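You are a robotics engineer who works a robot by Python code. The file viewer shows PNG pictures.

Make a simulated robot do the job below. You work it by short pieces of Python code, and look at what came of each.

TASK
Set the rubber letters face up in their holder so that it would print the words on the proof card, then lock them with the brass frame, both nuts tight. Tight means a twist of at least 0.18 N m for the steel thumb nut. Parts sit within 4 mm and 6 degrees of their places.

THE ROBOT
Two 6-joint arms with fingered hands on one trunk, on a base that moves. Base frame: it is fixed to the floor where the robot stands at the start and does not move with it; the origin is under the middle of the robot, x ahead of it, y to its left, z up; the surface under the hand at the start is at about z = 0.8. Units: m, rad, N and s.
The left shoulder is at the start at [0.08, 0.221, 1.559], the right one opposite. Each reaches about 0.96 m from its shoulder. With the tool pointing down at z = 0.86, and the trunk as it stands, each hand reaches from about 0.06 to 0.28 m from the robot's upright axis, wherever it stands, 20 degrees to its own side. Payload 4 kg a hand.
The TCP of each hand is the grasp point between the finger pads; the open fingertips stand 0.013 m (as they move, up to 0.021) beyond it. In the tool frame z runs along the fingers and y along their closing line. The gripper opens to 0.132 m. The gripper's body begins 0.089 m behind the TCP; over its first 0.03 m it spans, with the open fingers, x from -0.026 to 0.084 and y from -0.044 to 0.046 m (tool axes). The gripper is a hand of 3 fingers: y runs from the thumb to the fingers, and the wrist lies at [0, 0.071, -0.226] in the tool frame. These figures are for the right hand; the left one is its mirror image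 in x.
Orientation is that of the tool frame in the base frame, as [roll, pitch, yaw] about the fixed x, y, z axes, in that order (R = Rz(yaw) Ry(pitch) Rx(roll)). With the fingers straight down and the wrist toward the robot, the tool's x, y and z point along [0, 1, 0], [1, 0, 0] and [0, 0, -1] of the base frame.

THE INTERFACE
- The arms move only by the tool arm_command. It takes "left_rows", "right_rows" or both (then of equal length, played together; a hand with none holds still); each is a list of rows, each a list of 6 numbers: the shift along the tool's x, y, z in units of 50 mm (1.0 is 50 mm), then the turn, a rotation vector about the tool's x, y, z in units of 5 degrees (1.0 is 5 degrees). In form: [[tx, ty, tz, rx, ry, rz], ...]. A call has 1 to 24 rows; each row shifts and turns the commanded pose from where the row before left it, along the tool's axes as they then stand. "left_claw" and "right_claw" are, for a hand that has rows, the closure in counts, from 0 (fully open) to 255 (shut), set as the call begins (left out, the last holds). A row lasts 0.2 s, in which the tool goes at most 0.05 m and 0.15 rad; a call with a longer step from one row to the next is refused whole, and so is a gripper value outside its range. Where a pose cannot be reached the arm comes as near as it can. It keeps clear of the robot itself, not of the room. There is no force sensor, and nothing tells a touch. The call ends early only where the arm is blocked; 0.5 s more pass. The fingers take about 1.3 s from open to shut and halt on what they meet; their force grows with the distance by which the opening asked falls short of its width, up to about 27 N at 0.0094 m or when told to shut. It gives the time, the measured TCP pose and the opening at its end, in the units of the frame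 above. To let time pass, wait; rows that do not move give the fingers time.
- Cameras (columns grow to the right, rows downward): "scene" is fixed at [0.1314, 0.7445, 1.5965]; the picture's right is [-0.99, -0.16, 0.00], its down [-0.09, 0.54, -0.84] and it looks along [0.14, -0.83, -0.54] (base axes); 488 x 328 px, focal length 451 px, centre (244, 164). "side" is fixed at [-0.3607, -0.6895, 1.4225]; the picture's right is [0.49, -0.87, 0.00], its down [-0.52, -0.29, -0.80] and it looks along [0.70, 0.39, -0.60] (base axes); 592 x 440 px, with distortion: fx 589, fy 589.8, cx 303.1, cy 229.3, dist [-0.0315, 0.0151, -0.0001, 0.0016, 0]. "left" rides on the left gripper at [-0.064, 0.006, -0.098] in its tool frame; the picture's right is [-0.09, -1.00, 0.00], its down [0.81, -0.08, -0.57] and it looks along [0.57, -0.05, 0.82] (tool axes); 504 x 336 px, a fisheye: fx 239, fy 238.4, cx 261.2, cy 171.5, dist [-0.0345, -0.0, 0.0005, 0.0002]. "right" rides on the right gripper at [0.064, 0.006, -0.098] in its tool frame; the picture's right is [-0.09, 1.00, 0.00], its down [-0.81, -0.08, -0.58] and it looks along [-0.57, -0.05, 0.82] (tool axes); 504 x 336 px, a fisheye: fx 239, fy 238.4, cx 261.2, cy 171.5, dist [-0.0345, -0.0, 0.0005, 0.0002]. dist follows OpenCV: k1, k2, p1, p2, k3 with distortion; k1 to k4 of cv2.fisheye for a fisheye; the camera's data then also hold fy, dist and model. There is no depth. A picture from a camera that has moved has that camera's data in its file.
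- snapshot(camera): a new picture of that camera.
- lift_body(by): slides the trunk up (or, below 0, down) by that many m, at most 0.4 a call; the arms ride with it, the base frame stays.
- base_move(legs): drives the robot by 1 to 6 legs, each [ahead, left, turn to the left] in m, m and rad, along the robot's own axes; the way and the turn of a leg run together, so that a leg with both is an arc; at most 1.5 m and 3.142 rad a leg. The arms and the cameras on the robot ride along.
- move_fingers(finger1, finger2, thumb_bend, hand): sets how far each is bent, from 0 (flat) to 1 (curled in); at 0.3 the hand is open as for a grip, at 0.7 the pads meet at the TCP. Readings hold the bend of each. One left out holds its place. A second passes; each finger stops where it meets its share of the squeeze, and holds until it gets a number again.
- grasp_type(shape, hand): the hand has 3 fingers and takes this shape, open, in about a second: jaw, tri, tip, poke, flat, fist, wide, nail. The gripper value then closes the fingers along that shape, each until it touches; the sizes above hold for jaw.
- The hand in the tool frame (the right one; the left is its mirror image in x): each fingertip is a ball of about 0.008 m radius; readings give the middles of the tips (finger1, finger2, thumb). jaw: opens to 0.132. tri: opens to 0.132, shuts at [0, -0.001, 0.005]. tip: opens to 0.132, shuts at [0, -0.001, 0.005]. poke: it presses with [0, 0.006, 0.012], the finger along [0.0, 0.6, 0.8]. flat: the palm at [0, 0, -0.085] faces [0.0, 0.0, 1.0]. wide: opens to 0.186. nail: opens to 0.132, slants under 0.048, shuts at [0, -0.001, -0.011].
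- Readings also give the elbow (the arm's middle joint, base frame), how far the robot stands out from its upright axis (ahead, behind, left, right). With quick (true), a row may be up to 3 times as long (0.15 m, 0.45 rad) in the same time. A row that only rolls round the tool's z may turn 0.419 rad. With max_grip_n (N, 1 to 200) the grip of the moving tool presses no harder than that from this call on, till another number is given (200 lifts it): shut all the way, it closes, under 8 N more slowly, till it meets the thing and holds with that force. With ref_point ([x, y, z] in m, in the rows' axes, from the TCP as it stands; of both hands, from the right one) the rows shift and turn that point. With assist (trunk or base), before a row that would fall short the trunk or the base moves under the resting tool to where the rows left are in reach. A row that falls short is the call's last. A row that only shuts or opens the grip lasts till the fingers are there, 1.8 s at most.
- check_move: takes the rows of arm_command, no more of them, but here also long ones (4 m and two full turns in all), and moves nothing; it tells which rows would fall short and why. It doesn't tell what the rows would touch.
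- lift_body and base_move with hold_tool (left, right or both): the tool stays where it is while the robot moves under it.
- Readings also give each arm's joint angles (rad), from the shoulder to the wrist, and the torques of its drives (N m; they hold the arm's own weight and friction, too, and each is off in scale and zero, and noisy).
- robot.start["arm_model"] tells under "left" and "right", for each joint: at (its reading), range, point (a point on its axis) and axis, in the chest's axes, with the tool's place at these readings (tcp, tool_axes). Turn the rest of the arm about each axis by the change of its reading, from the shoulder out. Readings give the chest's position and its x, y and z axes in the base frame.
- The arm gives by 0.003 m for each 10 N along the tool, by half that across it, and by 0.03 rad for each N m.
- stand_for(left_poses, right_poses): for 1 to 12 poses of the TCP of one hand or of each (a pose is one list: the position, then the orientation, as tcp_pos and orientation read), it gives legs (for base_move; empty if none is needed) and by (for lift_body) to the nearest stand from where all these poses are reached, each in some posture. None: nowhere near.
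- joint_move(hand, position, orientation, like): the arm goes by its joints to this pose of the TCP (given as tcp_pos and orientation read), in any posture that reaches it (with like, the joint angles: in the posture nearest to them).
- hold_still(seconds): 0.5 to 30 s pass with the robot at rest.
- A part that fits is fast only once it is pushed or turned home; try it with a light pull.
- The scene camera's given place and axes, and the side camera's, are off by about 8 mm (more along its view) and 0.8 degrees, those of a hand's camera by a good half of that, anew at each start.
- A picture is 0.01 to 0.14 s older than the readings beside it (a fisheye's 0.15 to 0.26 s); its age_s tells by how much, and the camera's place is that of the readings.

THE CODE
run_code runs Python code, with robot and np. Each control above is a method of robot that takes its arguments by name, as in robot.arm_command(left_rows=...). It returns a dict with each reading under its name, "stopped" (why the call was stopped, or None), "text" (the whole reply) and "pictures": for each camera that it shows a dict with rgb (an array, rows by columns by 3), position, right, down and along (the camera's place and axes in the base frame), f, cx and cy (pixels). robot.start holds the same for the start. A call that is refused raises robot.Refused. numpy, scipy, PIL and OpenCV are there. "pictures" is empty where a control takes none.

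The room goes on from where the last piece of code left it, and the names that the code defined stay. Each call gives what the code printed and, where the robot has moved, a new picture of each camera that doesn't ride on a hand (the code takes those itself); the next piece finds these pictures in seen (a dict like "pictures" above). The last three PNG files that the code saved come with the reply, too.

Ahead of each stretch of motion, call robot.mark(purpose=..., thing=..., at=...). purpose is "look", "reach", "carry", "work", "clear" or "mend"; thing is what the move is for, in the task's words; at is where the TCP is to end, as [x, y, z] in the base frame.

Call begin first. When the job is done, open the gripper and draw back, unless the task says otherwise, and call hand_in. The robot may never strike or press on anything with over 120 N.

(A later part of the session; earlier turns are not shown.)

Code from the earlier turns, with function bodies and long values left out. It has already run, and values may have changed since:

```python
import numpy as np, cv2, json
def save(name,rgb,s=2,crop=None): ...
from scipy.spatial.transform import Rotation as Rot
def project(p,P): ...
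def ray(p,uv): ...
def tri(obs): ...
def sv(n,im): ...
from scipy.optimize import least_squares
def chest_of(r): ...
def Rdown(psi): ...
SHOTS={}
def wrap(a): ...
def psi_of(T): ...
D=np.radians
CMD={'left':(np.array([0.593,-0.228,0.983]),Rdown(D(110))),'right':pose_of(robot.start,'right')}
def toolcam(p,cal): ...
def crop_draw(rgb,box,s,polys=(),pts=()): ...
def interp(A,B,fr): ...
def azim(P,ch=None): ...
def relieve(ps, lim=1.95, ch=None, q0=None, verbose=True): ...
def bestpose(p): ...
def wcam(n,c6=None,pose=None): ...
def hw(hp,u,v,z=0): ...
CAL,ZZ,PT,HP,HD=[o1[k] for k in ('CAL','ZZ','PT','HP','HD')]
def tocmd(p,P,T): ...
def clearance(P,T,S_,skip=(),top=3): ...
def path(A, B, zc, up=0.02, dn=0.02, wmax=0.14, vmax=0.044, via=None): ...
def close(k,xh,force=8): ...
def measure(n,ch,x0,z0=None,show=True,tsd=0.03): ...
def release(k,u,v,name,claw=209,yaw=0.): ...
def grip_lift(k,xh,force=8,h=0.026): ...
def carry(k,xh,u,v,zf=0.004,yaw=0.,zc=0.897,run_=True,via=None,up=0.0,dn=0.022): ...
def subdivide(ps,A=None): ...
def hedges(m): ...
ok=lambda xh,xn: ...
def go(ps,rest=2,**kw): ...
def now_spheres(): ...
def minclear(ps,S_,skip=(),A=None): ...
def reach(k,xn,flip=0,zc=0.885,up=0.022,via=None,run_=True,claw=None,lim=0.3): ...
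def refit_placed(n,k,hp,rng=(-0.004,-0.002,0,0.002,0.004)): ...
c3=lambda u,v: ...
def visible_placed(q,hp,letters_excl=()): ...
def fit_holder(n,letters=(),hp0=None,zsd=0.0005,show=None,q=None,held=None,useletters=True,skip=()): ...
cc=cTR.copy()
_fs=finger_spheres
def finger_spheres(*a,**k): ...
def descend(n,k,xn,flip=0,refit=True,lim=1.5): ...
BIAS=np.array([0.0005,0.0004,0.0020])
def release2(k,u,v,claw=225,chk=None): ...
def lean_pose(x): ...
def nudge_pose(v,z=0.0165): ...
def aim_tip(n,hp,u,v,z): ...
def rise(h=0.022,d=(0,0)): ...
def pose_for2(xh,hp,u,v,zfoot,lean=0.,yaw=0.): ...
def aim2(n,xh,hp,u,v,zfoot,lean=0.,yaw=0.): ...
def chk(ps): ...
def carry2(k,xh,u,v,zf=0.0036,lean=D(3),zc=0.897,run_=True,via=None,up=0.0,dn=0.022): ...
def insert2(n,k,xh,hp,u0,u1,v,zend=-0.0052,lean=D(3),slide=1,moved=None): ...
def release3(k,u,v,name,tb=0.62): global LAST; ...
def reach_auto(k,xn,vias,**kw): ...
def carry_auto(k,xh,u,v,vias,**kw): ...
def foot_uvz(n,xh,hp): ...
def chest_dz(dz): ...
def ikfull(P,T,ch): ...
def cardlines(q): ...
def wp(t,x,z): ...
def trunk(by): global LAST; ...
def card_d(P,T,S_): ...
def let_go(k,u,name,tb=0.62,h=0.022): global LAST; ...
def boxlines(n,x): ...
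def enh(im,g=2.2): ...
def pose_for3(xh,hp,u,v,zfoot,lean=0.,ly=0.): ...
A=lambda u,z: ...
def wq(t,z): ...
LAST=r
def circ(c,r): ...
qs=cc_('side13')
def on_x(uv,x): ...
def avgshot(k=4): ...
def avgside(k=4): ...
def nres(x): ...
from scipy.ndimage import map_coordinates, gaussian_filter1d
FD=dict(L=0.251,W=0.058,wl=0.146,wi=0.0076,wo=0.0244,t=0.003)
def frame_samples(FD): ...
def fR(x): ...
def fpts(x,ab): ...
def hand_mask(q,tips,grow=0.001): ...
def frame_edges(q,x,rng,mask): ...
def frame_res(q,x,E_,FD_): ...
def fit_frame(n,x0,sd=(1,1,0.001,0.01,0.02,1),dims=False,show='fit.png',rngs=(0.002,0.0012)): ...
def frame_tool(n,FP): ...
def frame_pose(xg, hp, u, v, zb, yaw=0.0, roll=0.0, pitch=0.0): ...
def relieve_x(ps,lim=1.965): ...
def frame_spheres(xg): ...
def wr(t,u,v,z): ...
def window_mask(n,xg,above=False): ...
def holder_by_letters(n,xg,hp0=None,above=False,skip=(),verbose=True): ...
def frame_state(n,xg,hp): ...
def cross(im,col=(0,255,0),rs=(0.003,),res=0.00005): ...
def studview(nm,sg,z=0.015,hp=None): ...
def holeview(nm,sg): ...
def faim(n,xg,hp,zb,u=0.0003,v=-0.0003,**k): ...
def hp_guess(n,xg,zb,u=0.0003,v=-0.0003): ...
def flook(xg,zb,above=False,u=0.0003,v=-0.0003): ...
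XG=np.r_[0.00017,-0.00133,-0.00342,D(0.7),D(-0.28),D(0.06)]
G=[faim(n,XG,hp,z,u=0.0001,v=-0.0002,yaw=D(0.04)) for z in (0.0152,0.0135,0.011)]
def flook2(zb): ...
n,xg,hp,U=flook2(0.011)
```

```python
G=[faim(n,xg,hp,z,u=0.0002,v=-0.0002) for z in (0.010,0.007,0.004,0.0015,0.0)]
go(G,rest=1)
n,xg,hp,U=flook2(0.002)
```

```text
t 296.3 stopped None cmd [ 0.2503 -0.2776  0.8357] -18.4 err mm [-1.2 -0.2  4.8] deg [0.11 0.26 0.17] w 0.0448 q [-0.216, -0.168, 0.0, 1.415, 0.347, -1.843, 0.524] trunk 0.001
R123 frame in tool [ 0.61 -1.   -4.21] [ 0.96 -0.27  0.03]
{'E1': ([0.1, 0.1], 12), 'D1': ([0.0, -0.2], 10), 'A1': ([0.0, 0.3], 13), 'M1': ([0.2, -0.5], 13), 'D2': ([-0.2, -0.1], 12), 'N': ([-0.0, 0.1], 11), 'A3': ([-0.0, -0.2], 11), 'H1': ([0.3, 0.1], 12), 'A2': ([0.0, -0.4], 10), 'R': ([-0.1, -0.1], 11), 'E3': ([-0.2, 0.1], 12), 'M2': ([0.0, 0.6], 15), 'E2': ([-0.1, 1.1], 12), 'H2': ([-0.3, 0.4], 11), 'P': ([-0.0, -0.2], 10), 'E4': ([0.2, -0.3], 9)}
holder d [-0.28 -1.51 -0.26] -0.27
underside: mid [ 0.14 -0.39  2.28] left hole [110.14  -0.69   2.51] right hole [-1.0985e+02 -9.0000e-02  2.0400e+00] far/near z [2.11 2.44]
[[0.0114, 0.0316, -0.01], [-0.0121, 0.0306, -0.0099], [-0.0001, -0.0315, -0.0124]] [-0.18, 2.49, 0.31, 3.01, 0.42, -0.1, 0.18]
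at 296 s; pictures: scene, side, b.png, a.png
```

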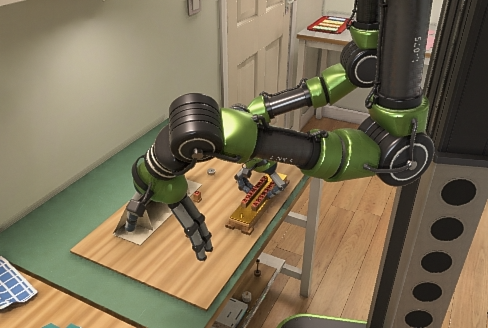

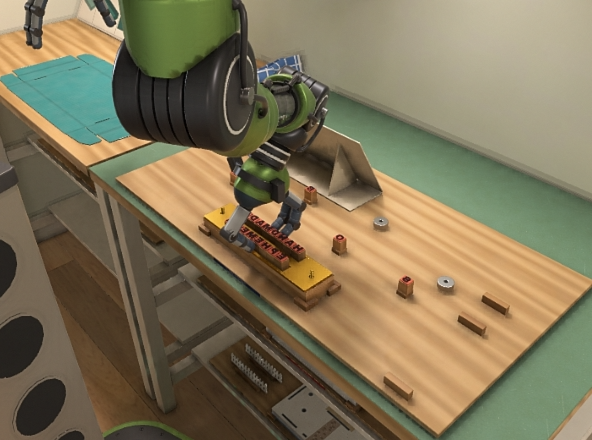

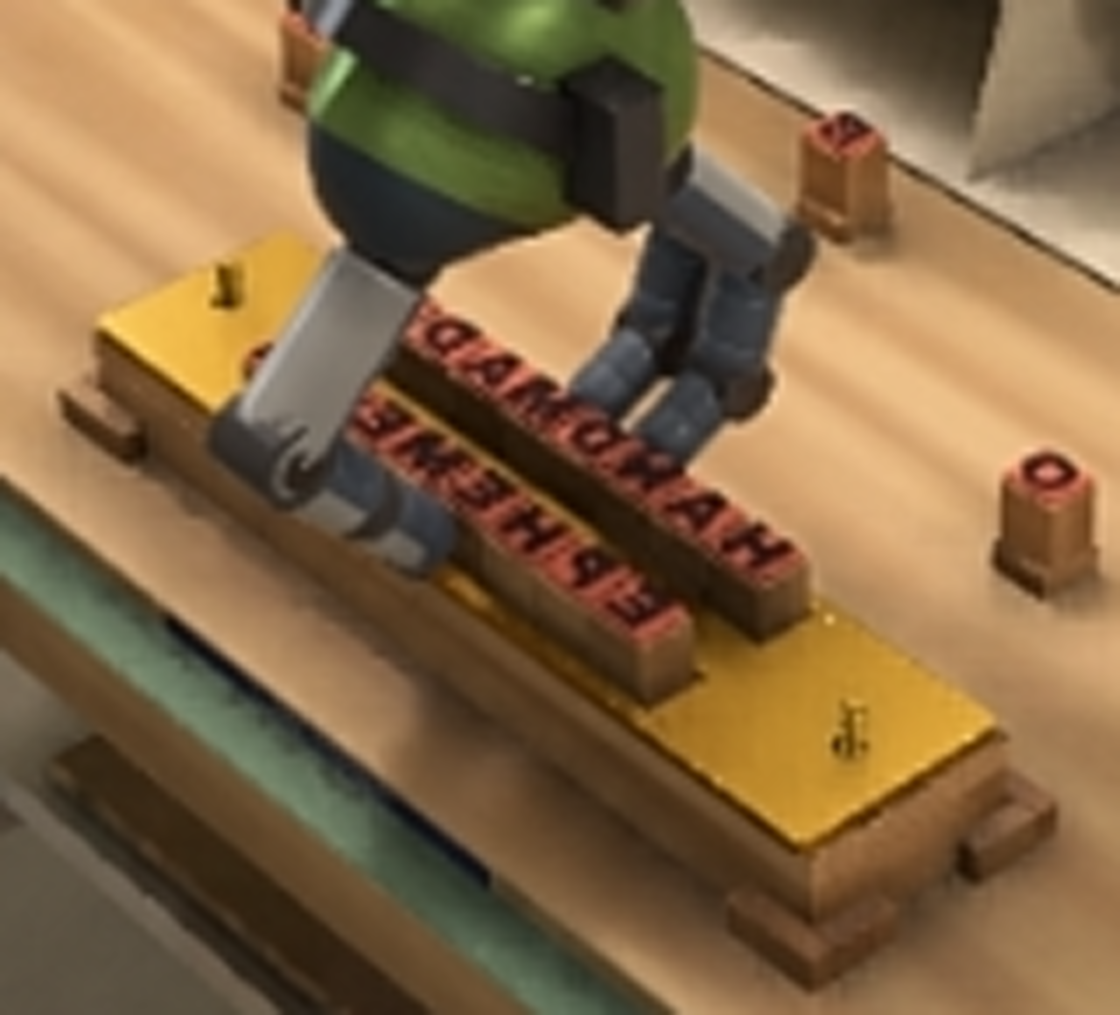

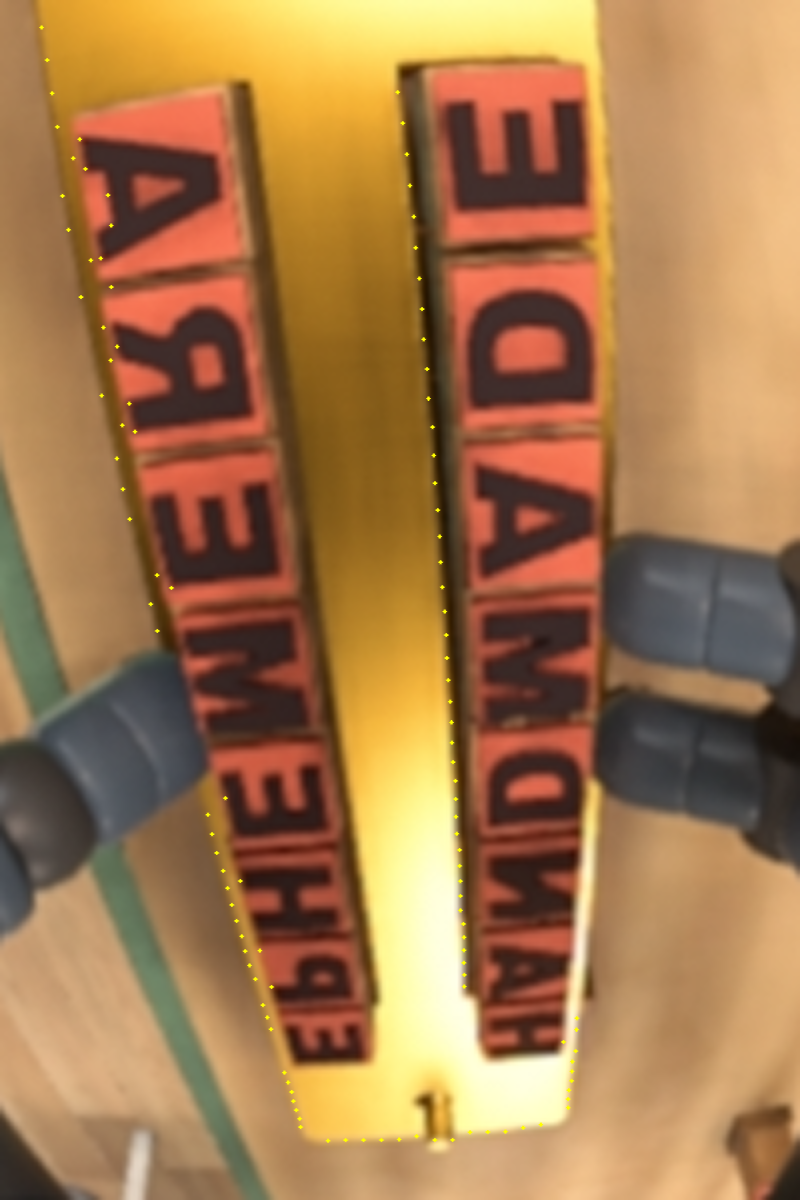

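```python
print(PT['n1'],PT['n2'])
ims=[]
for nm,k in (('R98','n1'),('R76','n1'),('R76','n2'),('R113','n2')):
    q=wcam(nm); uv=project(q,PT[k])[0].round().astype(int); ims.append(np.array(crop_draw(q['rgb'],(uv[0]-24,uv[1]-24,uv[0]+24,uv[1]+24),7,[],[project(q,PT[k])[0],project(q,np.r_[PT[k][:2],0.8114])[0]])))
sacc=avgside(6); ims2=[]
for k in ('n1','n2'):
    uv=project(qs,PT[k])[0].round().astype(int); ims2.append(np.array(crop_draw(sacc,(uv[0]-16,uv[1]-12,uv[0]+16,uv[1]+20),21,[project(qs,np.c_[PT[k][0]+0.0125*np.cos(np.linspace(0,6.28,40)),PT[k][1]+0.0125*np.sin(np.linspace(0,6.28,40)),np.full(40,z)]) for z in (PT[k][2],0.8114)],[])))
sv('a.png',np.concatenate([np.concatenate(ims,1),np.concatenate(ims2,1)],0))
def nut_hand(X,psi,yo=0.0024,zo=0.0):
    T=Rdown(psi); return np.array(X)-T@np.array([0,yo,zo]),T
for sg in (1,-1):
    print('stud',sg)
    for dpsi in range(-180,181,20):
        X=hw(HP,sg*0.11,0,0.0143+0.0047); az=azim(X,chest_of(LAST)); psi=HP[3]+D(dpsi); P,T=nut_hand(X,psi); q_,e=ikfull(P,T,chest_of(LAST))
        c=[[v for k,v in clearance(P,T,finger_spheres(y),top=8) if k[0]=='@'][0] for y in (0.019,0.023)]
        print('  ',dpsi,'rel',round(np.degrees(wrap(psi-az))),c,np.round(q_,2),round(e,3))
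```

```text
[ 0.41977443 -0.40589     0.82375138] [ 0.32282854 -0.55357731  0.82375138]
stud 1
   -180 rel 125 [18.1, 18.2] [-0.84 -0.2   0.    1.51 -0.72 -1.1  -1.71] 0.0
   -160 rel 145 [11.1, 10.0] [-0.79 -0.25  0.    1.55 -0.63 -0.85 -2.07] 0.0
   -140 rel 165 [5.4, 3.6] [-0.71 -0.29  0.    1.57 -0.35 -0.65 -2.6 ] 0.0
   -120 rel -175 [4.3, 1.8] [-0.62 -0.29  0.    1.58  0.13 -0.6   2.94] 0.0
   -100 rel -155 [4.1, 1.8] [-0.53 -0.27  0.    1.56  0.53 -0.74  2.3 ] 0.0
   -80 rel -135 [3.7, 1.4] [-0.46 -0.23  0.    1.53  0.69 -0.98  1.87] 0.0
   -60 rel -115 [4.5, 2.1] [-0.43 -0.17  0.    1.48  0.73 -1.23  1.56] 0.0
   -40 rel -95 [5.9, 4.1] [-0.42 -0.11  0.    1.42  0.7  -1.45  1.3 ] 0.0
   -20 rel -75 [11.6, 10.5] [-0.44 -0.05  0.    1.36  0.62 -1.65  1.05] 0.0
   0 rel -55 [18.6, 18.7] [-0.48  0.    0.    1.3   0.5  -1.8   0.79] 0.0
   20 rel -35 [19.8, 19.3] [-0.54  0.04  0.    1.25  0.34 -1.91  0.51] 0.0
   40 rel -15 [10.0, 8.7] [-0.59  0.07  0.    1.23  0.15 -1.97  0.22] 0.0
   60 rel 5 [3.1, 0.8] [-0.66  0.07  0.    1.22 -0.05 -1.99 -0.08] 0.0
   80 rel 25 [0.8, -1.7] [-0.72  0.05  0.    1.24 -0.24 -1.95 -0.38] 0.0
   100 rel 45 [1.1, -1.4] [-0.77  0.02  0.    1.28 -0.42 -1.86 -0.66] 0.0
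   120 rel 65 [3.5, 1.2] [-0.82 -0.03  0.    1.33 -0.56 -1.73 -0.93] 0.0
   140 rel 85 [10.4, 9.2] [-0.85 -0.08  0.    1.39 -0.66 -1.55 -1.18] 0.0
   160 rel 105 [20.3, 19.8] [-0.86 -0.15  0.    1.45 -0.72 -1.34 -1.43] 0.0
   180 rel 125 [18.1, 18.2] [-0.84 -0.2   0.    1.51 -0.72 -1.1  -1.71] 0.0
stud -1
   -180 rel 169 [20.7, 20.8] [-0.   -0.6   0.    1.76 -0.41 -0.52 -2.53] 0.0
   -160 rel -171 [20.3, 19.8] [ 0.2  -0.6   0.    1.76  0.32 -0.5   2.68] 0.0
   -140 rel -151 [10.4, 9.2] [ 0.37 -0.57  0.    1.75  0.7  -0.76  1.97] 0.0
   -120 rel -131 [3.6, 1.3] [ 0.47 -0.53  0.    1.73  0.76 -1.05  1.6 ] 0.0
   -100 rel -111 [1.3, -1.2] [ 0.49 -0.47  0.    1.7   0.73 -1.31  1.34] 0.0
   -80 rel -91 [2.6, 0.1] [ 0.47 -0.42  0.    1.66  0.66 -1.53  1.12] 0.0
   -60 rel -71 [5.0, 2.9] [ 0.42 -0.37  0.    1.63  0.55 -1.7   0.89] 0.0
   -40 rel -51 [12.2, 11.1] [ 0.35 -0.32  0.    1.6   0.43 -1.84  0.66] 0.0
   -20 rel -31 [22.3, 21.8] [ 0.26 -0.29  0.    1.58  0.27 -1.93  0.41] 0.0
   0 rel -11 [18.7, 18.7] [ 0.17 -0.28  0.    1.56  0.1  -1.98  0.15] 0.0
   20 rel 9 [11.7, 10.6] [ 0.08 -0.28  0.    1.56 -0.07 -1.98 -0.11] 0.0
   40 rel 29 [6.0, 4.1] [-0.02 -0.29  0.    1.58 -0.25 -1.94 -0.38] 0.0
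   60 rel 49 [4.7, 2.3] [-0.1  -0.32  0.    1.6  -0.4  -1.85 -0.63] 0.0
   80 rel 69 [5.5, 3.3] [-0.18 -0.36  0.    1.63 -0.53 -1.72 -0.86] 0.0
   100 rel 89 [4.3, 2.0] [-0.24 -0.41  0.    1.66 -0.64 -1.56 -1.08] 0.0
   120 rel 109 [5.6, 3.5] [-0.26 -0.46  0.    1.69 -0.72 -1.35 -1.31] 0.0
   140 rel 129 [7.6, 5.9] [-0.25 -0.52  0.    1.72 -0.76 -1.09 -1.56] 0.0
   160 rel 149 [13.6, 12.5] [-0.16 -0.57  0.    1.75 -0.72 -0.8  -1.9 ] 0.0
   180 rel 169 [20.7, 20.8] [-0.   -0.6   0.    1.76 -0.41 -0.52 -2.53] 0.0
at 296 s; pictures: a.png
```

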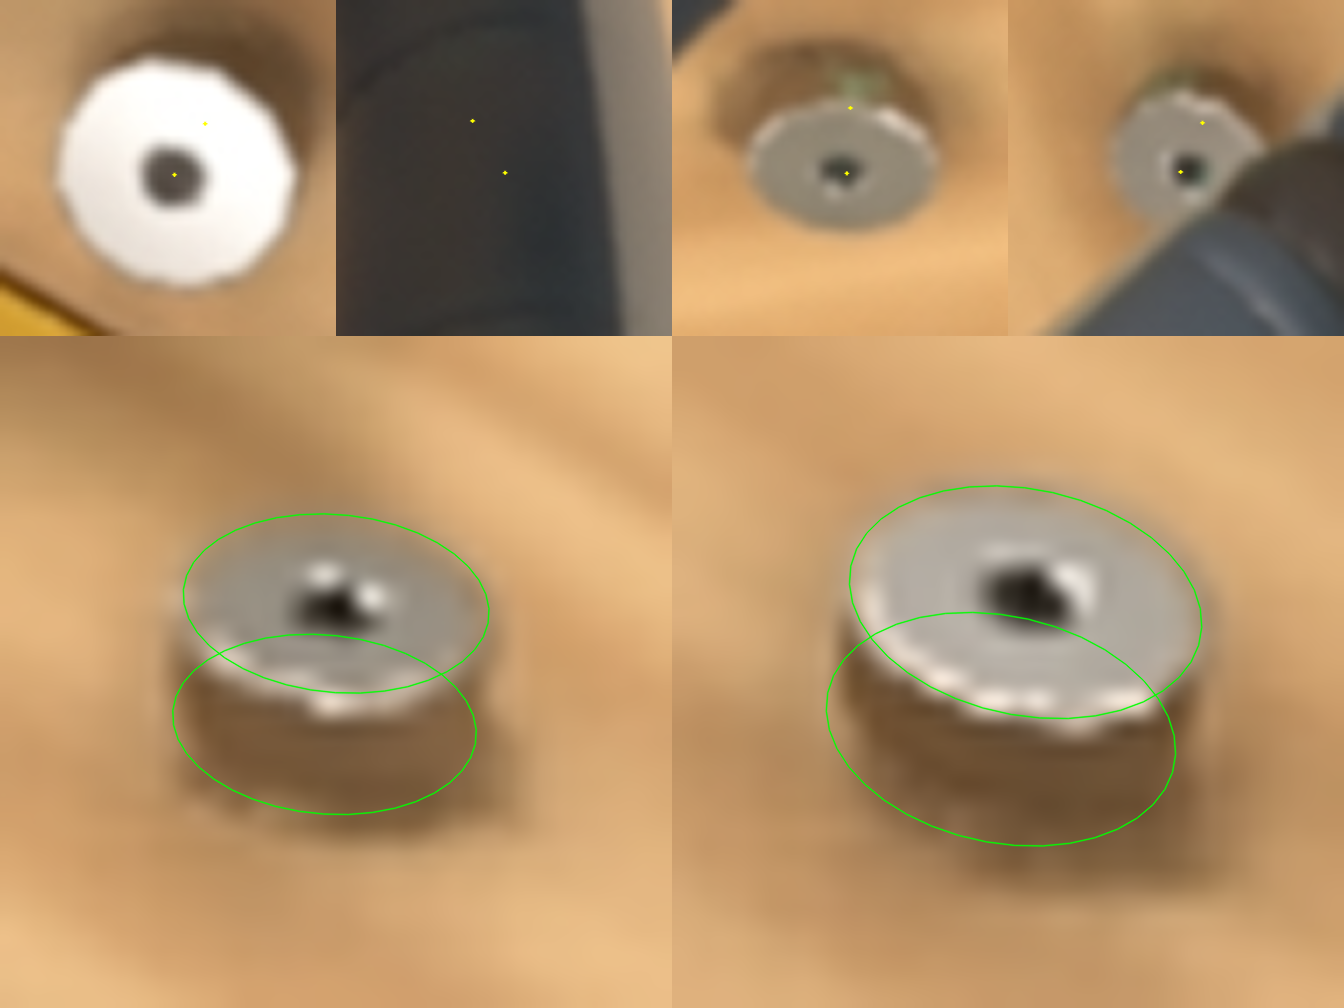

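```python
P,T=CMD['right']
robot.mark(purpose='clear',thing='brass frame',at=(P+[0,0,0.04]).tolist())
r=robot.grasp_type(shape='jaw',hand='right'); LAST=r; print(r['right_fingertips'],r['right_tcp_pos'])
ps=relieve_x([(P+[0,0,0.015],T),(P+[0,0,0.042],T)])
go(ps,rest=1)
n=avgshot(3); save('right.png',SHOTS[n]['rgb'],2); sv('b.png',crop_draw(avgside(3),(190,170,350,315),7,[],[]))
hp=holder_by_letters(n,None,HP,above=True,verbose=False); hp=holder_by_letters(n,None,hp,above=True)
P,T=bestpose(SHOTS[n]); x0=np.r_[T.T@(hw(hp,0,0,0.003)-P),Rot.from_matrix(T.T@Rdown(hp[3])).as_rotvec()]
q=toolcam(SHOTS[n],CAL['right']); E_=frame_edges(q,x0,0.002,hand_mask(q,None)); S=frame_samples(FD)[E_[:,0].astype(int)]
E_=E_[(S[:,4]==4)|((S[:,4]==0)&(np.abs(S[:,0])>0.08))|((S[:,4]==1)&(S[:,1]>0))]
x=least_squares(lambda y:np.r_[frame_res(q,y,E_,FD),(y-x0)/[0.001,1,0.003,0.005,0.005,1]],x0,loss='soft_l1',x_scale=1e-3).x; U=frame_state(n,x,hp)
```

```text
[[0.0121, 0.0739, 0.0054], [-0.0123, 0.0731, 0.005], [0.0002, -0.0739, 0.0053]] [0.2514, -0.2779, 0.8364]
lean [0. 0.]
t 298.4 stopped None cmd [ 0.2503 -0.2776  0.8777] -18.4 err mm [0.2 0.2 1. ] deg [ 0.07  0.15 -0.17] w 0.1317 q [-0.22, -0.209, 0.0, 1.58, 0.363, -1.953, 0.574] trunk 0.001
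{'E1': ([0.0, 0.2], 10), 'D1': ([0.1, -0.2], 8), 'A1': ([0.1, 0.3], 8), 'M1': ([0.0, -0.4], 11), 'D2': ([-0.0, -0.1], 8), 'N': ([-0.1, 0.1], 9), 'A3': ([0.1, -0.2], 8), 'H1': ([0.5, 0.0], 10), 'A2': ([-0.0, -0.2], 10), 'R': ([-0.0, -0.0], 8), 'E3': ([-0.1, -0.1], 9), 'M2': ([-0.1, 0.4], 10), 'E2': ([-0.2, 0.4], 8), 'H2': ([-0.3, 0.6], 9), 'P': ([-0.0, -0.1], 7), 'E4': ([0.4, -0.3], 7)}
holder d [ 0.26 -0.36 -1.43] -0.3
underside: mid [ 1.38 -0.33  1.5 ] left hole [111.38  -0.64   0.93] right hole [-1.0862e+02 -3.0000e-02  2.0800e+00] far/near z [1.5 1.5]
at 298 s; pictures: scene, side, right.png, b.png
```

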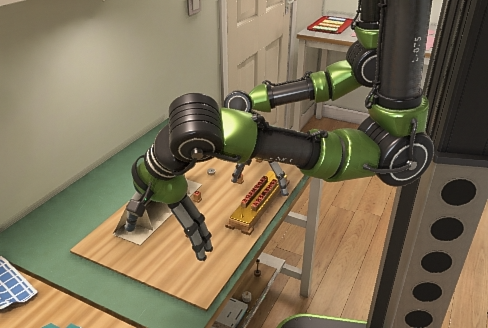

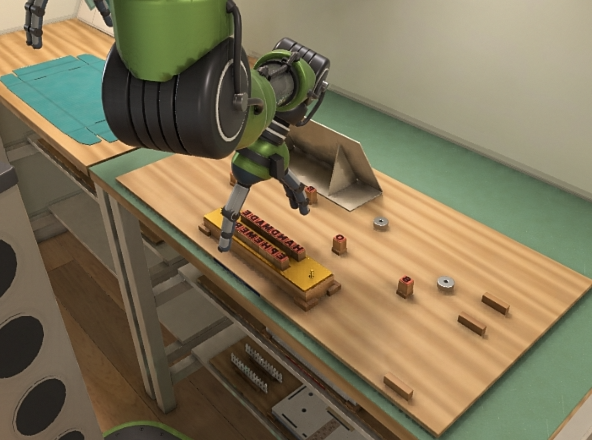

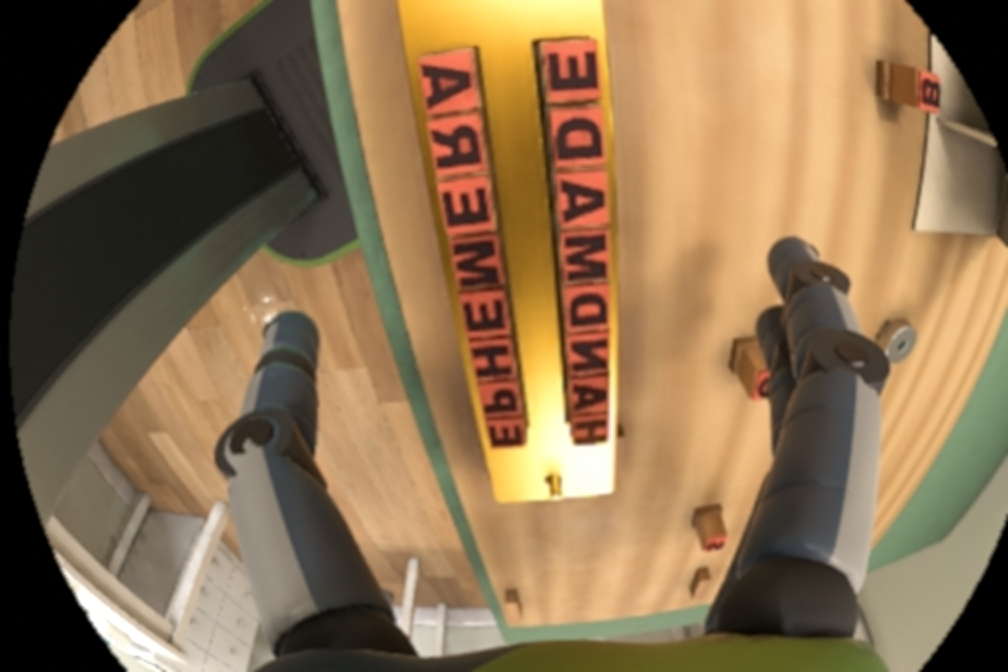

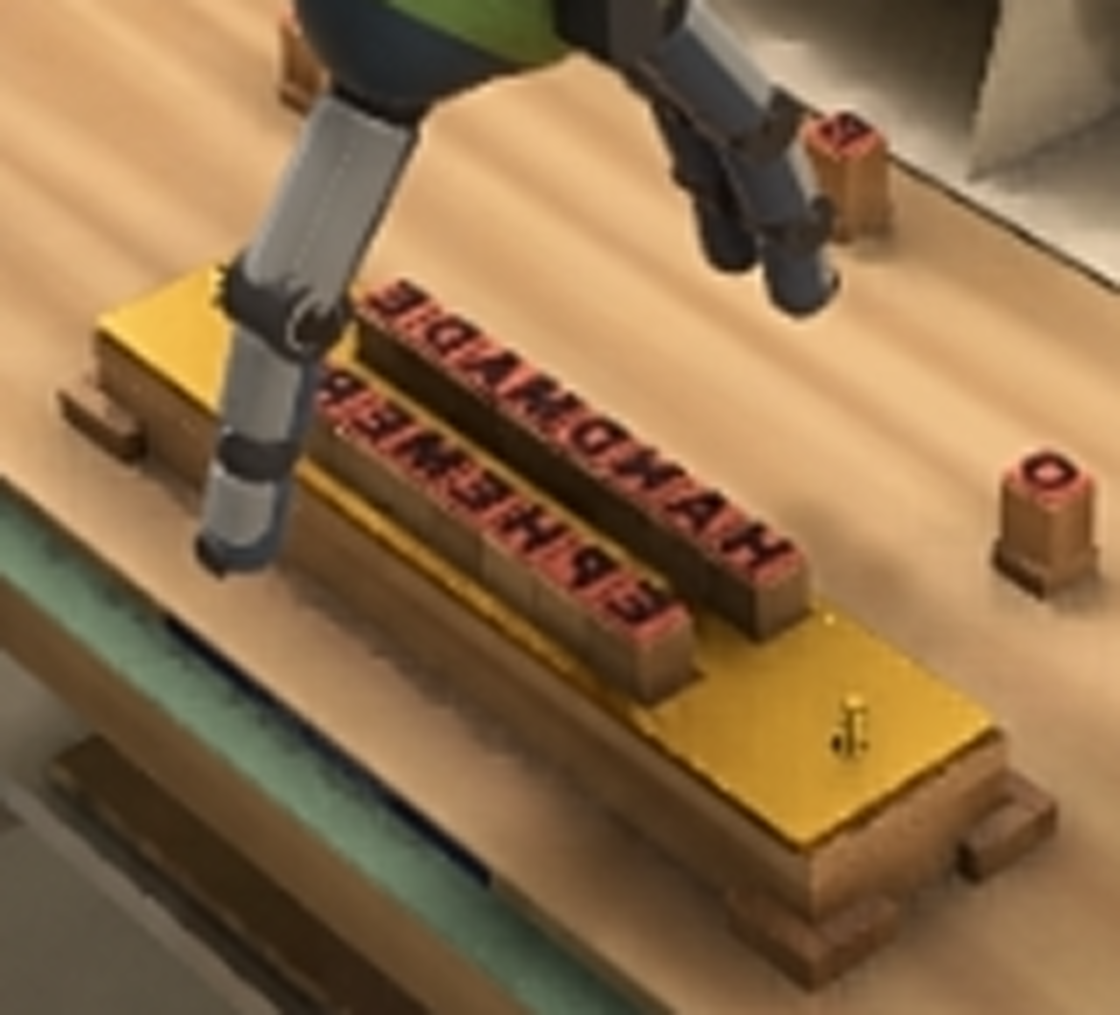

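```python
sacc=avgside(8); ref=SHOTS['side13']['rgb']
def rectl(L_,W_,z,du=0): return project(qs,hw(HP,np.array([-1,1,1,-1])*L_/2+du,np.array([-1,-1,1,1])*W_/2,z))
rows=[]
for box in ((285,262,340,302),(196,198,251,238)):
    rows.append(np.concatenate([crop_draw(ref,box,12,[rectl(HD['L'],HD['W'],0)]),crop_draw(sacc,box,12,[(rectl(HD['L'],HD['W'],0),(255,0,0)),rectl(FD['L'],FD['W'],0.003)])],1))
sv('a.png',np.concatenate(rows,0))
```

```text
at 298 s; pictures: a.png
```

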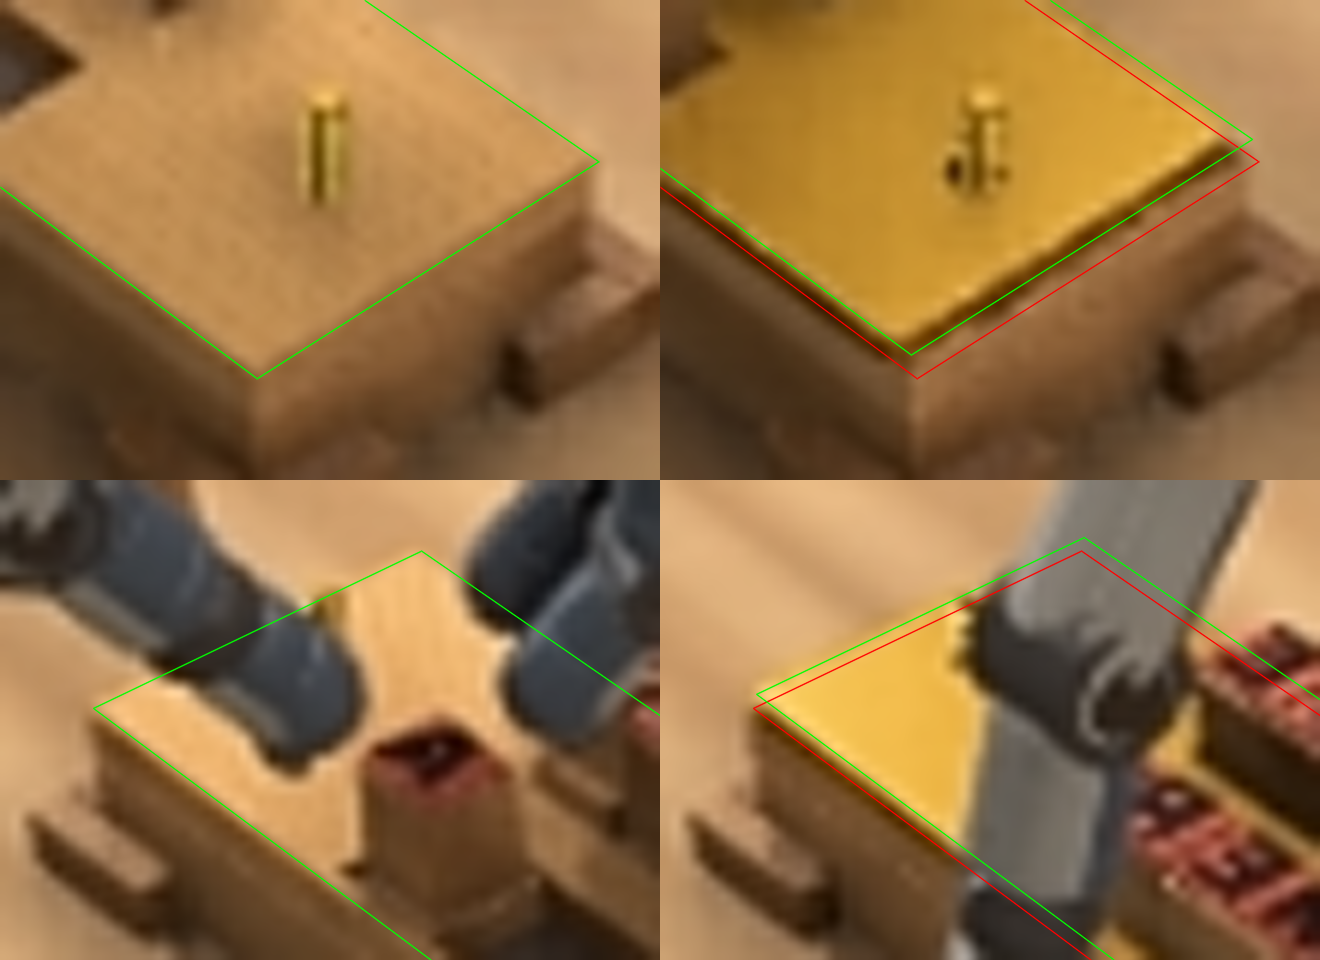

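```python
NZ=0.0027   # nut top in the tool frame when the nails just touch what it stands on
def nut_hand(Xtop,psi,xo=0.0,yo=0.0024,zo=NZ):
    T=Rdown(psi); return np.array(Xtop)-T@np.array([xo,yo,zo]),T
P,T=nut_hand(PT['n1']+[0,0,0.024],D(158))
for y in (0.023,): print(clearance(*nut_hand(PT['n1'],D(158)),finger_spheres(y),skip=('n1',)))
ps=relieve(path(CMD['right'],(P-BIAS,T),0.892,up=0.011,dn=0.012))
for y in (0.023,0.045,0.074): print(y,minclear(ps[:8] if y>0.03 else ps,finger_spheres(y)))
print(chk(ps),len(ps))
```

```text
[('card', 1.5), ('O', 41.1), ('B', 102.5)]
24 rows; lean max 9.4 end 0.0 elbow min 1.35 j6 -1.95..-0.63 |j7| 2.62 err 0.0000
0.023 [('@E2', 7.5), ('@M2', 7.8), ('@D2', 10.1), ('@M1', 10.7)]
0.045 [('@A3', 13.3), ('@H2', 13.4), ('@P', 13.8), ('@N', 14.4)]
0.074 [('@E4', 8.0), ('@P', 8.1), ('@H1', 10.6), ('@H2', 14.3)]
every row is in reach 24
at 298 s; pictures: scene, side
```

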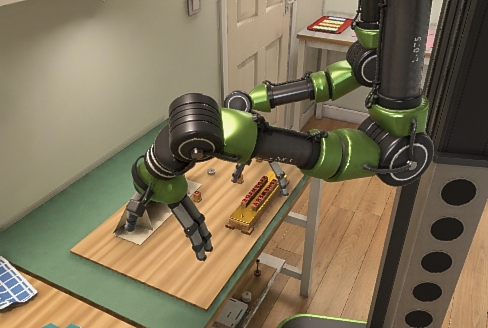

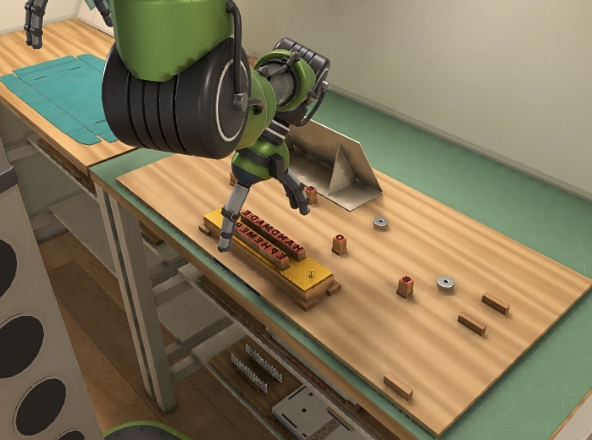

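```python
for psi in range(-20,171,15):
    P,T=nut_hand(PT['n1'],D(psi)); print(psi,np.round(T.T@(cc-P)*1000),clearance(P,T,finger_spheres(0.023),skip=('n1',),top=1))
```

```text
-20 [  65.    7. -120.] [('card', -17.7)]
-5 [  62.   23. -120.] [('card', -3.0)]
10 [  54.   39. -120.] [('card', 6.9)]
25 [  43.   51. -120.] [('card', 8.7)]
40 [  29.   61. -120.] [('card', 5.9)]
55 [  13.   66. -120.] [('card', 4.3)]
70 [  -4.   67. -120.] [('card', 4.1)]
85 [ -21.   64. -120.] [('card', 5.4)]
100 [ -36.   57. -120.] [('card', 7.9)]
115 [ -49.   45. -120.] [('card', -2.0)]
130 [ -58.   31. -120.] [('card', -7.4)]
145 [ -64.   15. -120.] [('card', -4.8)]
160 [ -65.   -2. -120.] [('card', 2.7)]
at 298 s; pictures: none, as the robot has not moved
```

```python
P,T=nut_hand(PT['n1']+[0,0,0.024],D(96))
ps=relieve(path(CMD['right'],(P-BIAS,T),0.892,up=0.011,dn=0.012))
for y in (0.023,0.045,0.074): print(y,minclear(ps[:6] if y>0.03 else ps,finger_spheres(y)))
t=chk(ps); print(t,len(ps))
if t.startswith('every'):
    robot.mark(purpose='reach',thing='steel thumb nut',at=[*PT['n1'][:2],0.8265])
    go(ps,rest=2,claw=196); print(LAST['right_fingertips'])
    n=avgshot(3); save('right.png',SHOTS[n]['rgb'],2); sv('a.png',crop_draw(SHOTS[n]['rgb'],(215,90,325,190),9,[],[project(wcam(n),PT['n1'])[0]]))
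    sv('b.png',crop_draw(avgside(3),(320,100,440,250),6,[],[]))
```

```text
17 rows; lean max 9.7 end 0.0 elbow min 1.18 j6 -1.95..-1.30 |j7| 1.43 err 0.0000
0.023 [('@E2', 7.5), ('@M2', 7.8), ('@D2', 10.1), ('@M1', 10.7)]
0.045 [('@A3', 12.9), ('@N', 13.4), ('@H2', 14.0), ('@E2', 14.5)]
0.074 [('@E4', 7.7), ('@P', 7.9), ('@H1', 8.4), ('@H2', 11.3)]
every row is in reach 17
t 302.5 stopped None cmd [ 0.4195 -0.4087  0.8485] 96.0 err mm [-1.   1.3  2.3] deg [-0.21  0.04 -0.18] w 0.0298 q [-0.068, 0.068, 0.0, 1.201, -0.728, -1.319, -1.396] trunk 0.001
[[0.0128, 0.0241, 0.0055], [-0.0121, 0.0224, 0.0052], [0.0006, -0.0242, 0.0042]]
at 303 s; pictures: scene, side, right.png, a.png, b.png
```

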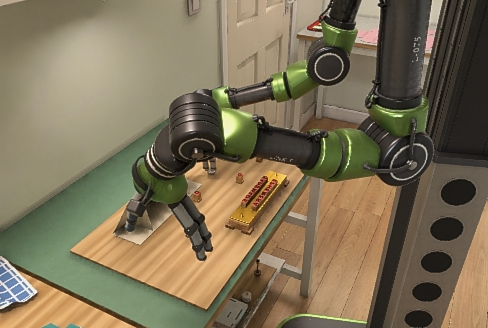

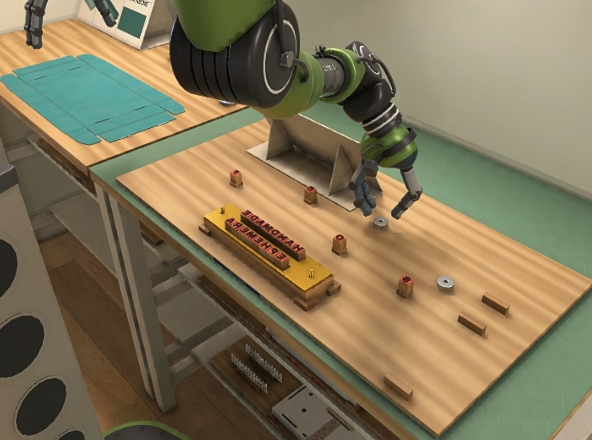

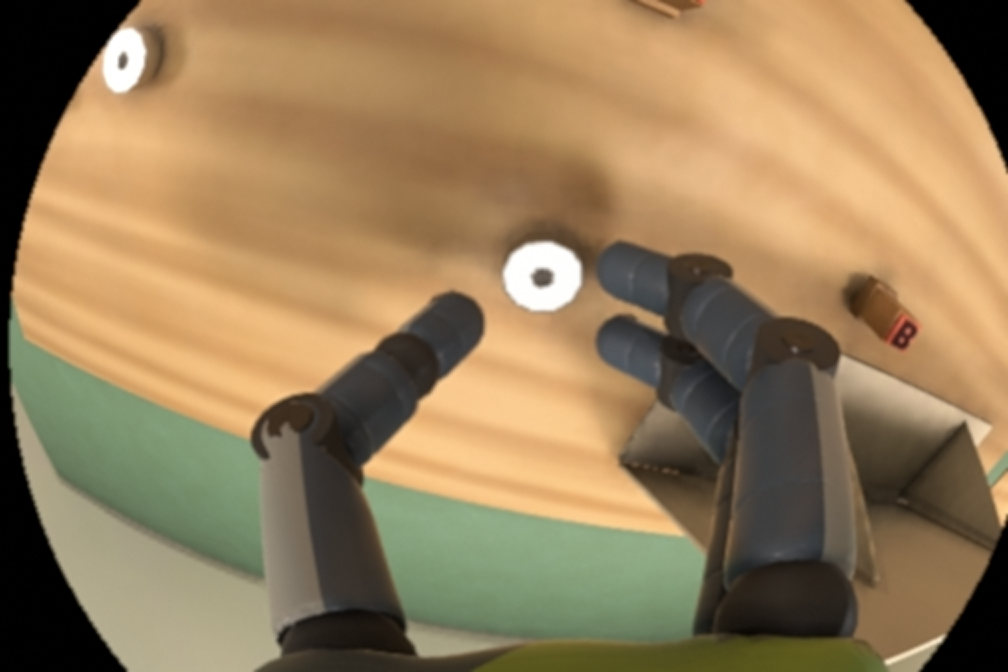

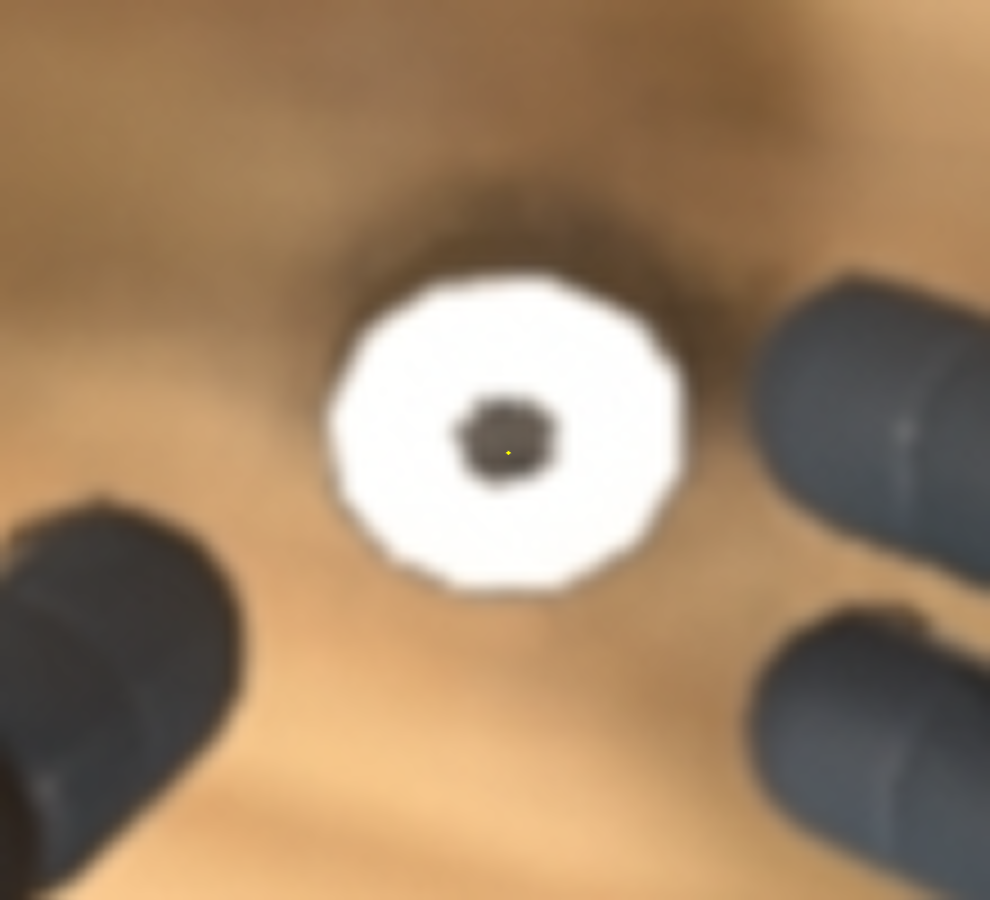

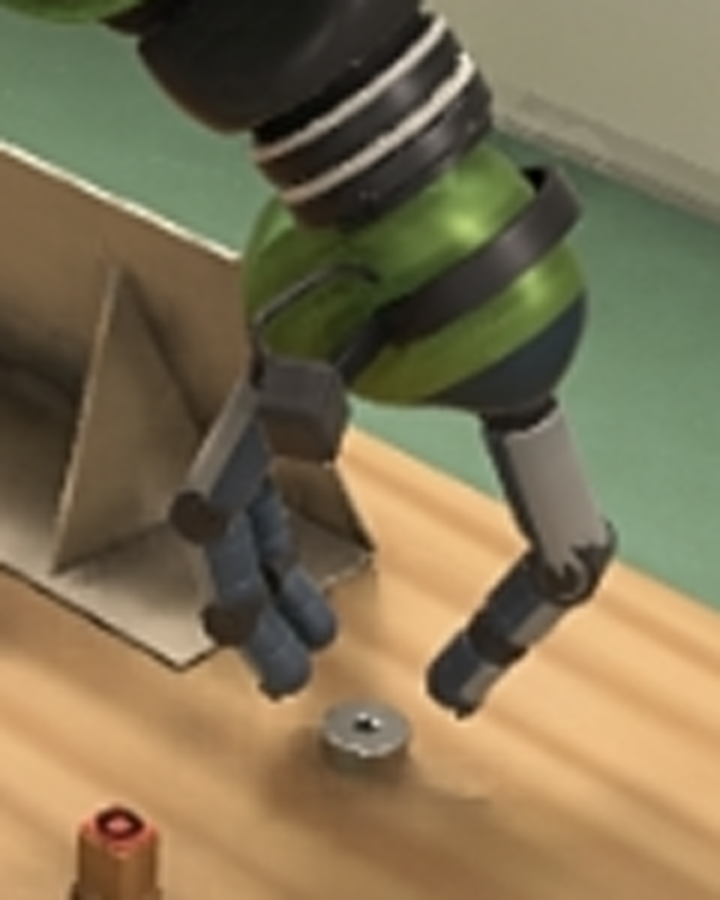

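```python
ND=dict(A=0.012,rh=0.003,H=0.0123)
def nR(x): return Rot.from_rotvec([x[4],x[5],0]).as_matrix()
def poly_r(th,ph,A): return A/np.cos((th-ph+np.pi/12)%(np.pi/6)-np.pi/12)
def nut_edges(q,x,rng,mask):
    img=q['rgb'].astype(float); s=np.arange(-rng-0.0005,rng+0.00051,0.0001); out=[]; R=nR(x)
    for kind,ths in ((0,np.linspace(0,2*np.pi,96,endpoint=False)),(1,np.linspace(0,2*np.pi,24,endpoint=False))):
        for th in ths:
            r0=poly_r(th,x[3],ND['A']) if kind==0 else ND['rh']; rr=np.clip(r0+s,0,1)
            uv=project(q,x[:3]+np.c_[rr*np.cos(th),rr*np.sin(th),0*rr]@R.T)
            if mask is not None and mask[uv[:,1].round().astype(int),uv[:,0].round().astype(int)].any(): continue
            c=np.stack([map_coordinates(img[...,j],[uv[:,1],uv[:,0]],order=1) for j in range(3)],1)
            g=np.linalg.norm(gaussian_filter1d(c,2.0,axis=0,order=1),axis=1)[5:-5]; j=np.argmax(g)
            if 0<j<len(g)-1 and g[j]>1.0: out.append((kind,*uv[j+5]))
    return np.array(out)
def nut_res(q,x,E_,A,rh):
    d=ray(q,E_[:,1:]); R=nR(x); t=((x[:3]-q['position'])@R[:,2])/(d@R[:,2]); X=(q['position']+d*t[:,None]-x[:3])@R
    r=np.hypot(X[:,0],X[:,1]); th=np.arctan2(X[:,1],X[:,0]); return np.where(E_[:,0]==0,r-poly_r(th,x[3],A),r-rh)/0.0002
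def tipmask(q,tips,g=0.0008):
    m=np.zeros(q['rgb'].shape[:2],np.uint8); tp=np.abs(np.array(tips)[:,1])
    for s_ in _fs(tp[0],tp[2],tp[1]):
        uv=project(q,s_[:3])[0]; rp=(s_[3]+g)/np.linalg.norm(s_[:3]-q['position'])*245
        cv2.circle(m,(int(round(uv[0])),int(round(uv[1]))),int(round(rp)),1,-1)
    return m>0
def fit_nut(n,x0,zsd=0.0003,tsd=0.003,dims=False,show='fit.png',rngs=(0.0025,0.0015,0.001),mask=True):
    q=toolcam(SHOTS[n],CAL['right']); x0=np.array(x0,float); x=x0.copy(); mk=tipmask(q,SHOTS[n]['tips'],-0.0005) if mask else None; sd=np.array([1,1,zsd,10,tsd,tsd]); rh=ND['rh']; A=ND['A']
    for rng in rngs:
        E_=nut_edges(q,x,rng,mk); best=None
        for ph in x[3]+np.arange(3)*np.pi/18:
            s=least_squares(lambda y:np.r_[nut_res(q,y[:6],E_,y[7],y[6]),(y[:6]-x0)/sd,(y[7]-ND['A'])/(1 if dims else 0.00003)],np.r_[x[:3],ph,x[4:],rh,A],loss='soft_l1',x_scale=[1e-3]*3+[.1]*3+[1e-3]*2)
            if best is None or s.cost<best.cost: best=s
        x=best.x[:6]; rh,A=best.x[6:]
    if show:
        th=np.linspace(0,2*np.pi,145); r=poly_r(th,x[3],A); R=nR(x); uv=project(q,x[:3])[0].round().astype(int)
        sv(show,crop_draw(q['rgb'],(uv[0]-50,uv[1]-50,uv[0]+50,uv[1]+45),8,[project(q,x[:3]+np.c_[r*np.cos(th),r*np.sin(th),0*th]@R.T),project(q,x[:3]+np.c_[rh*np.cos(th),rh*np.sin(th),0*th]@R.T)],list(E_[:,1:])))
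    print(n,'nut in tool',np.round(x[:3]*1000,2),'phase %.1f'%(np.degrees(x[3])%30),'tilt',np.round(np.degrees(x[4:]),1),'A %.2f rh %.2f'%(A*1000,rh*1000),'n',len(E_),'med %.2f'%np.median(np.abs(best.fun[:len(E_)])))
    return x
def nut_guess(n,X):
    P,T=bestpose(SHOTS[n]); v=T.T@[0,0,-1.]; return np.r_[T.T@(X-P),0,-v[1],v[0]]
xn=fit_nut(n,nut_guess(n,PT['n1']),zsd=0.00002,tsd=0.0005,dims=True)
qw=wcam(n); q=toolcam(SHOTS[n],CAL['right']); uvc=project(q,xn[:3])[0]
print(tri([(qw,uvc[None]),(wcam('R98'),np.array([[170.4,123.8]]))]))
```

```text
R125 nut in tool [-0.15  1.9  27.05] phase 1.8 tilt [-0.2 -0.1] A 12.10 rh 3.31 n 120 med 0.50
(array([ 0.41898831, -0.40582991,  0.82435546]), [array([[0.2, 1. ]]), array([[ 0.1, -0.9]])])
at 303 s; pictures: fit.png
```

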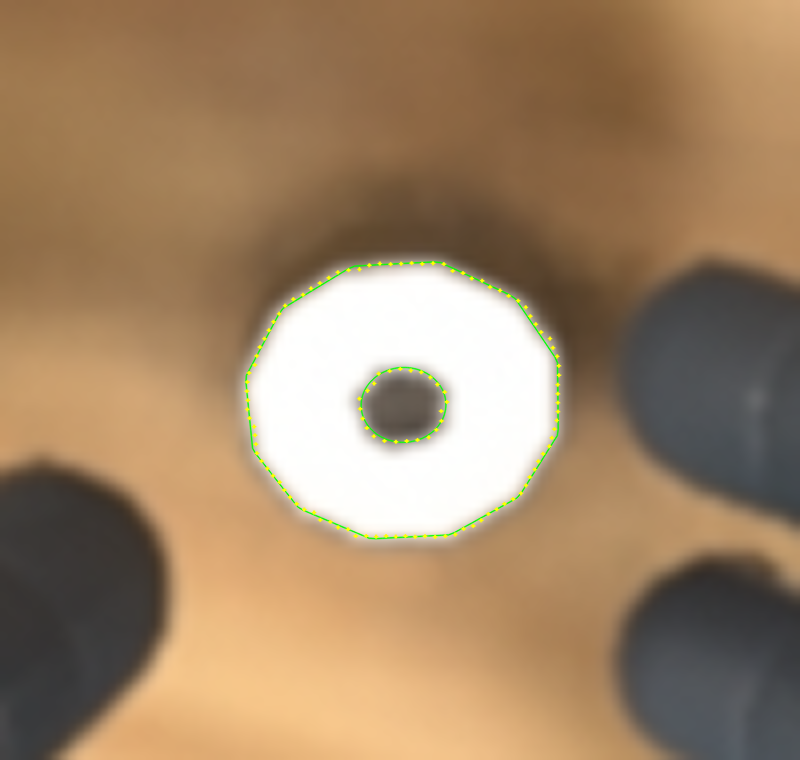

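```python
ND.update(A=0.0121,rh=0.0033)
P,T=bestpose(SHOTS[n]); Xn=P+T@xn[:3]; G=tocmd(SHOTS[n],*nut_hand(Xn,psi_of(T),zo=NZ-0.0005))
tq0=LAST['right_joint torques']
go(interp(CMD['right'],G,[(0.9,0.35),(1,0.75),(1,0.93),(1,1)]),rest=1); print(tq0,LAST['right_joint torques'],LAST['right_fingertips'])
n=avgshot(2); xn=fit_nut(n,np.r_[0,0.0024,NZ,xn[3:]],zsd=0.002)
sv('b.png',crop_draw(avgside(3),(345,180,420,245),12,[],[]))
```

```text
t 303.8 stopped None cmd [ 0.4197 -0.4092  0.8236] 96.0 err mm [ 0.2 -0.9  2.8] deg [-0.4   0.13 -0.29] w 0.0298 q [-0.065, 0.105, 0.0, 1.073, -0.747, -1.251, -1.337] trunk 0.001
[-0.15, 8.2, 0.18, 5.88, -0.37, -0.05, 0.16] [-0.15, 9.36, 0.53, 5.04, -0.26, 0.07, 0.13] [[0.0118, 0.0234, 0.0062], [-0.0121, 0.0224, 0.0052], [0.0006, -0.0242, 0.0042]]
R126 nut in tool [0.3  3.47 1.73] phase 1.1 tilt [-0.3 -0.1] A 12.10 rh 3.38 n 114 med 0.57
at 304 s; pictures: scene, side, fit.png, b.png
```

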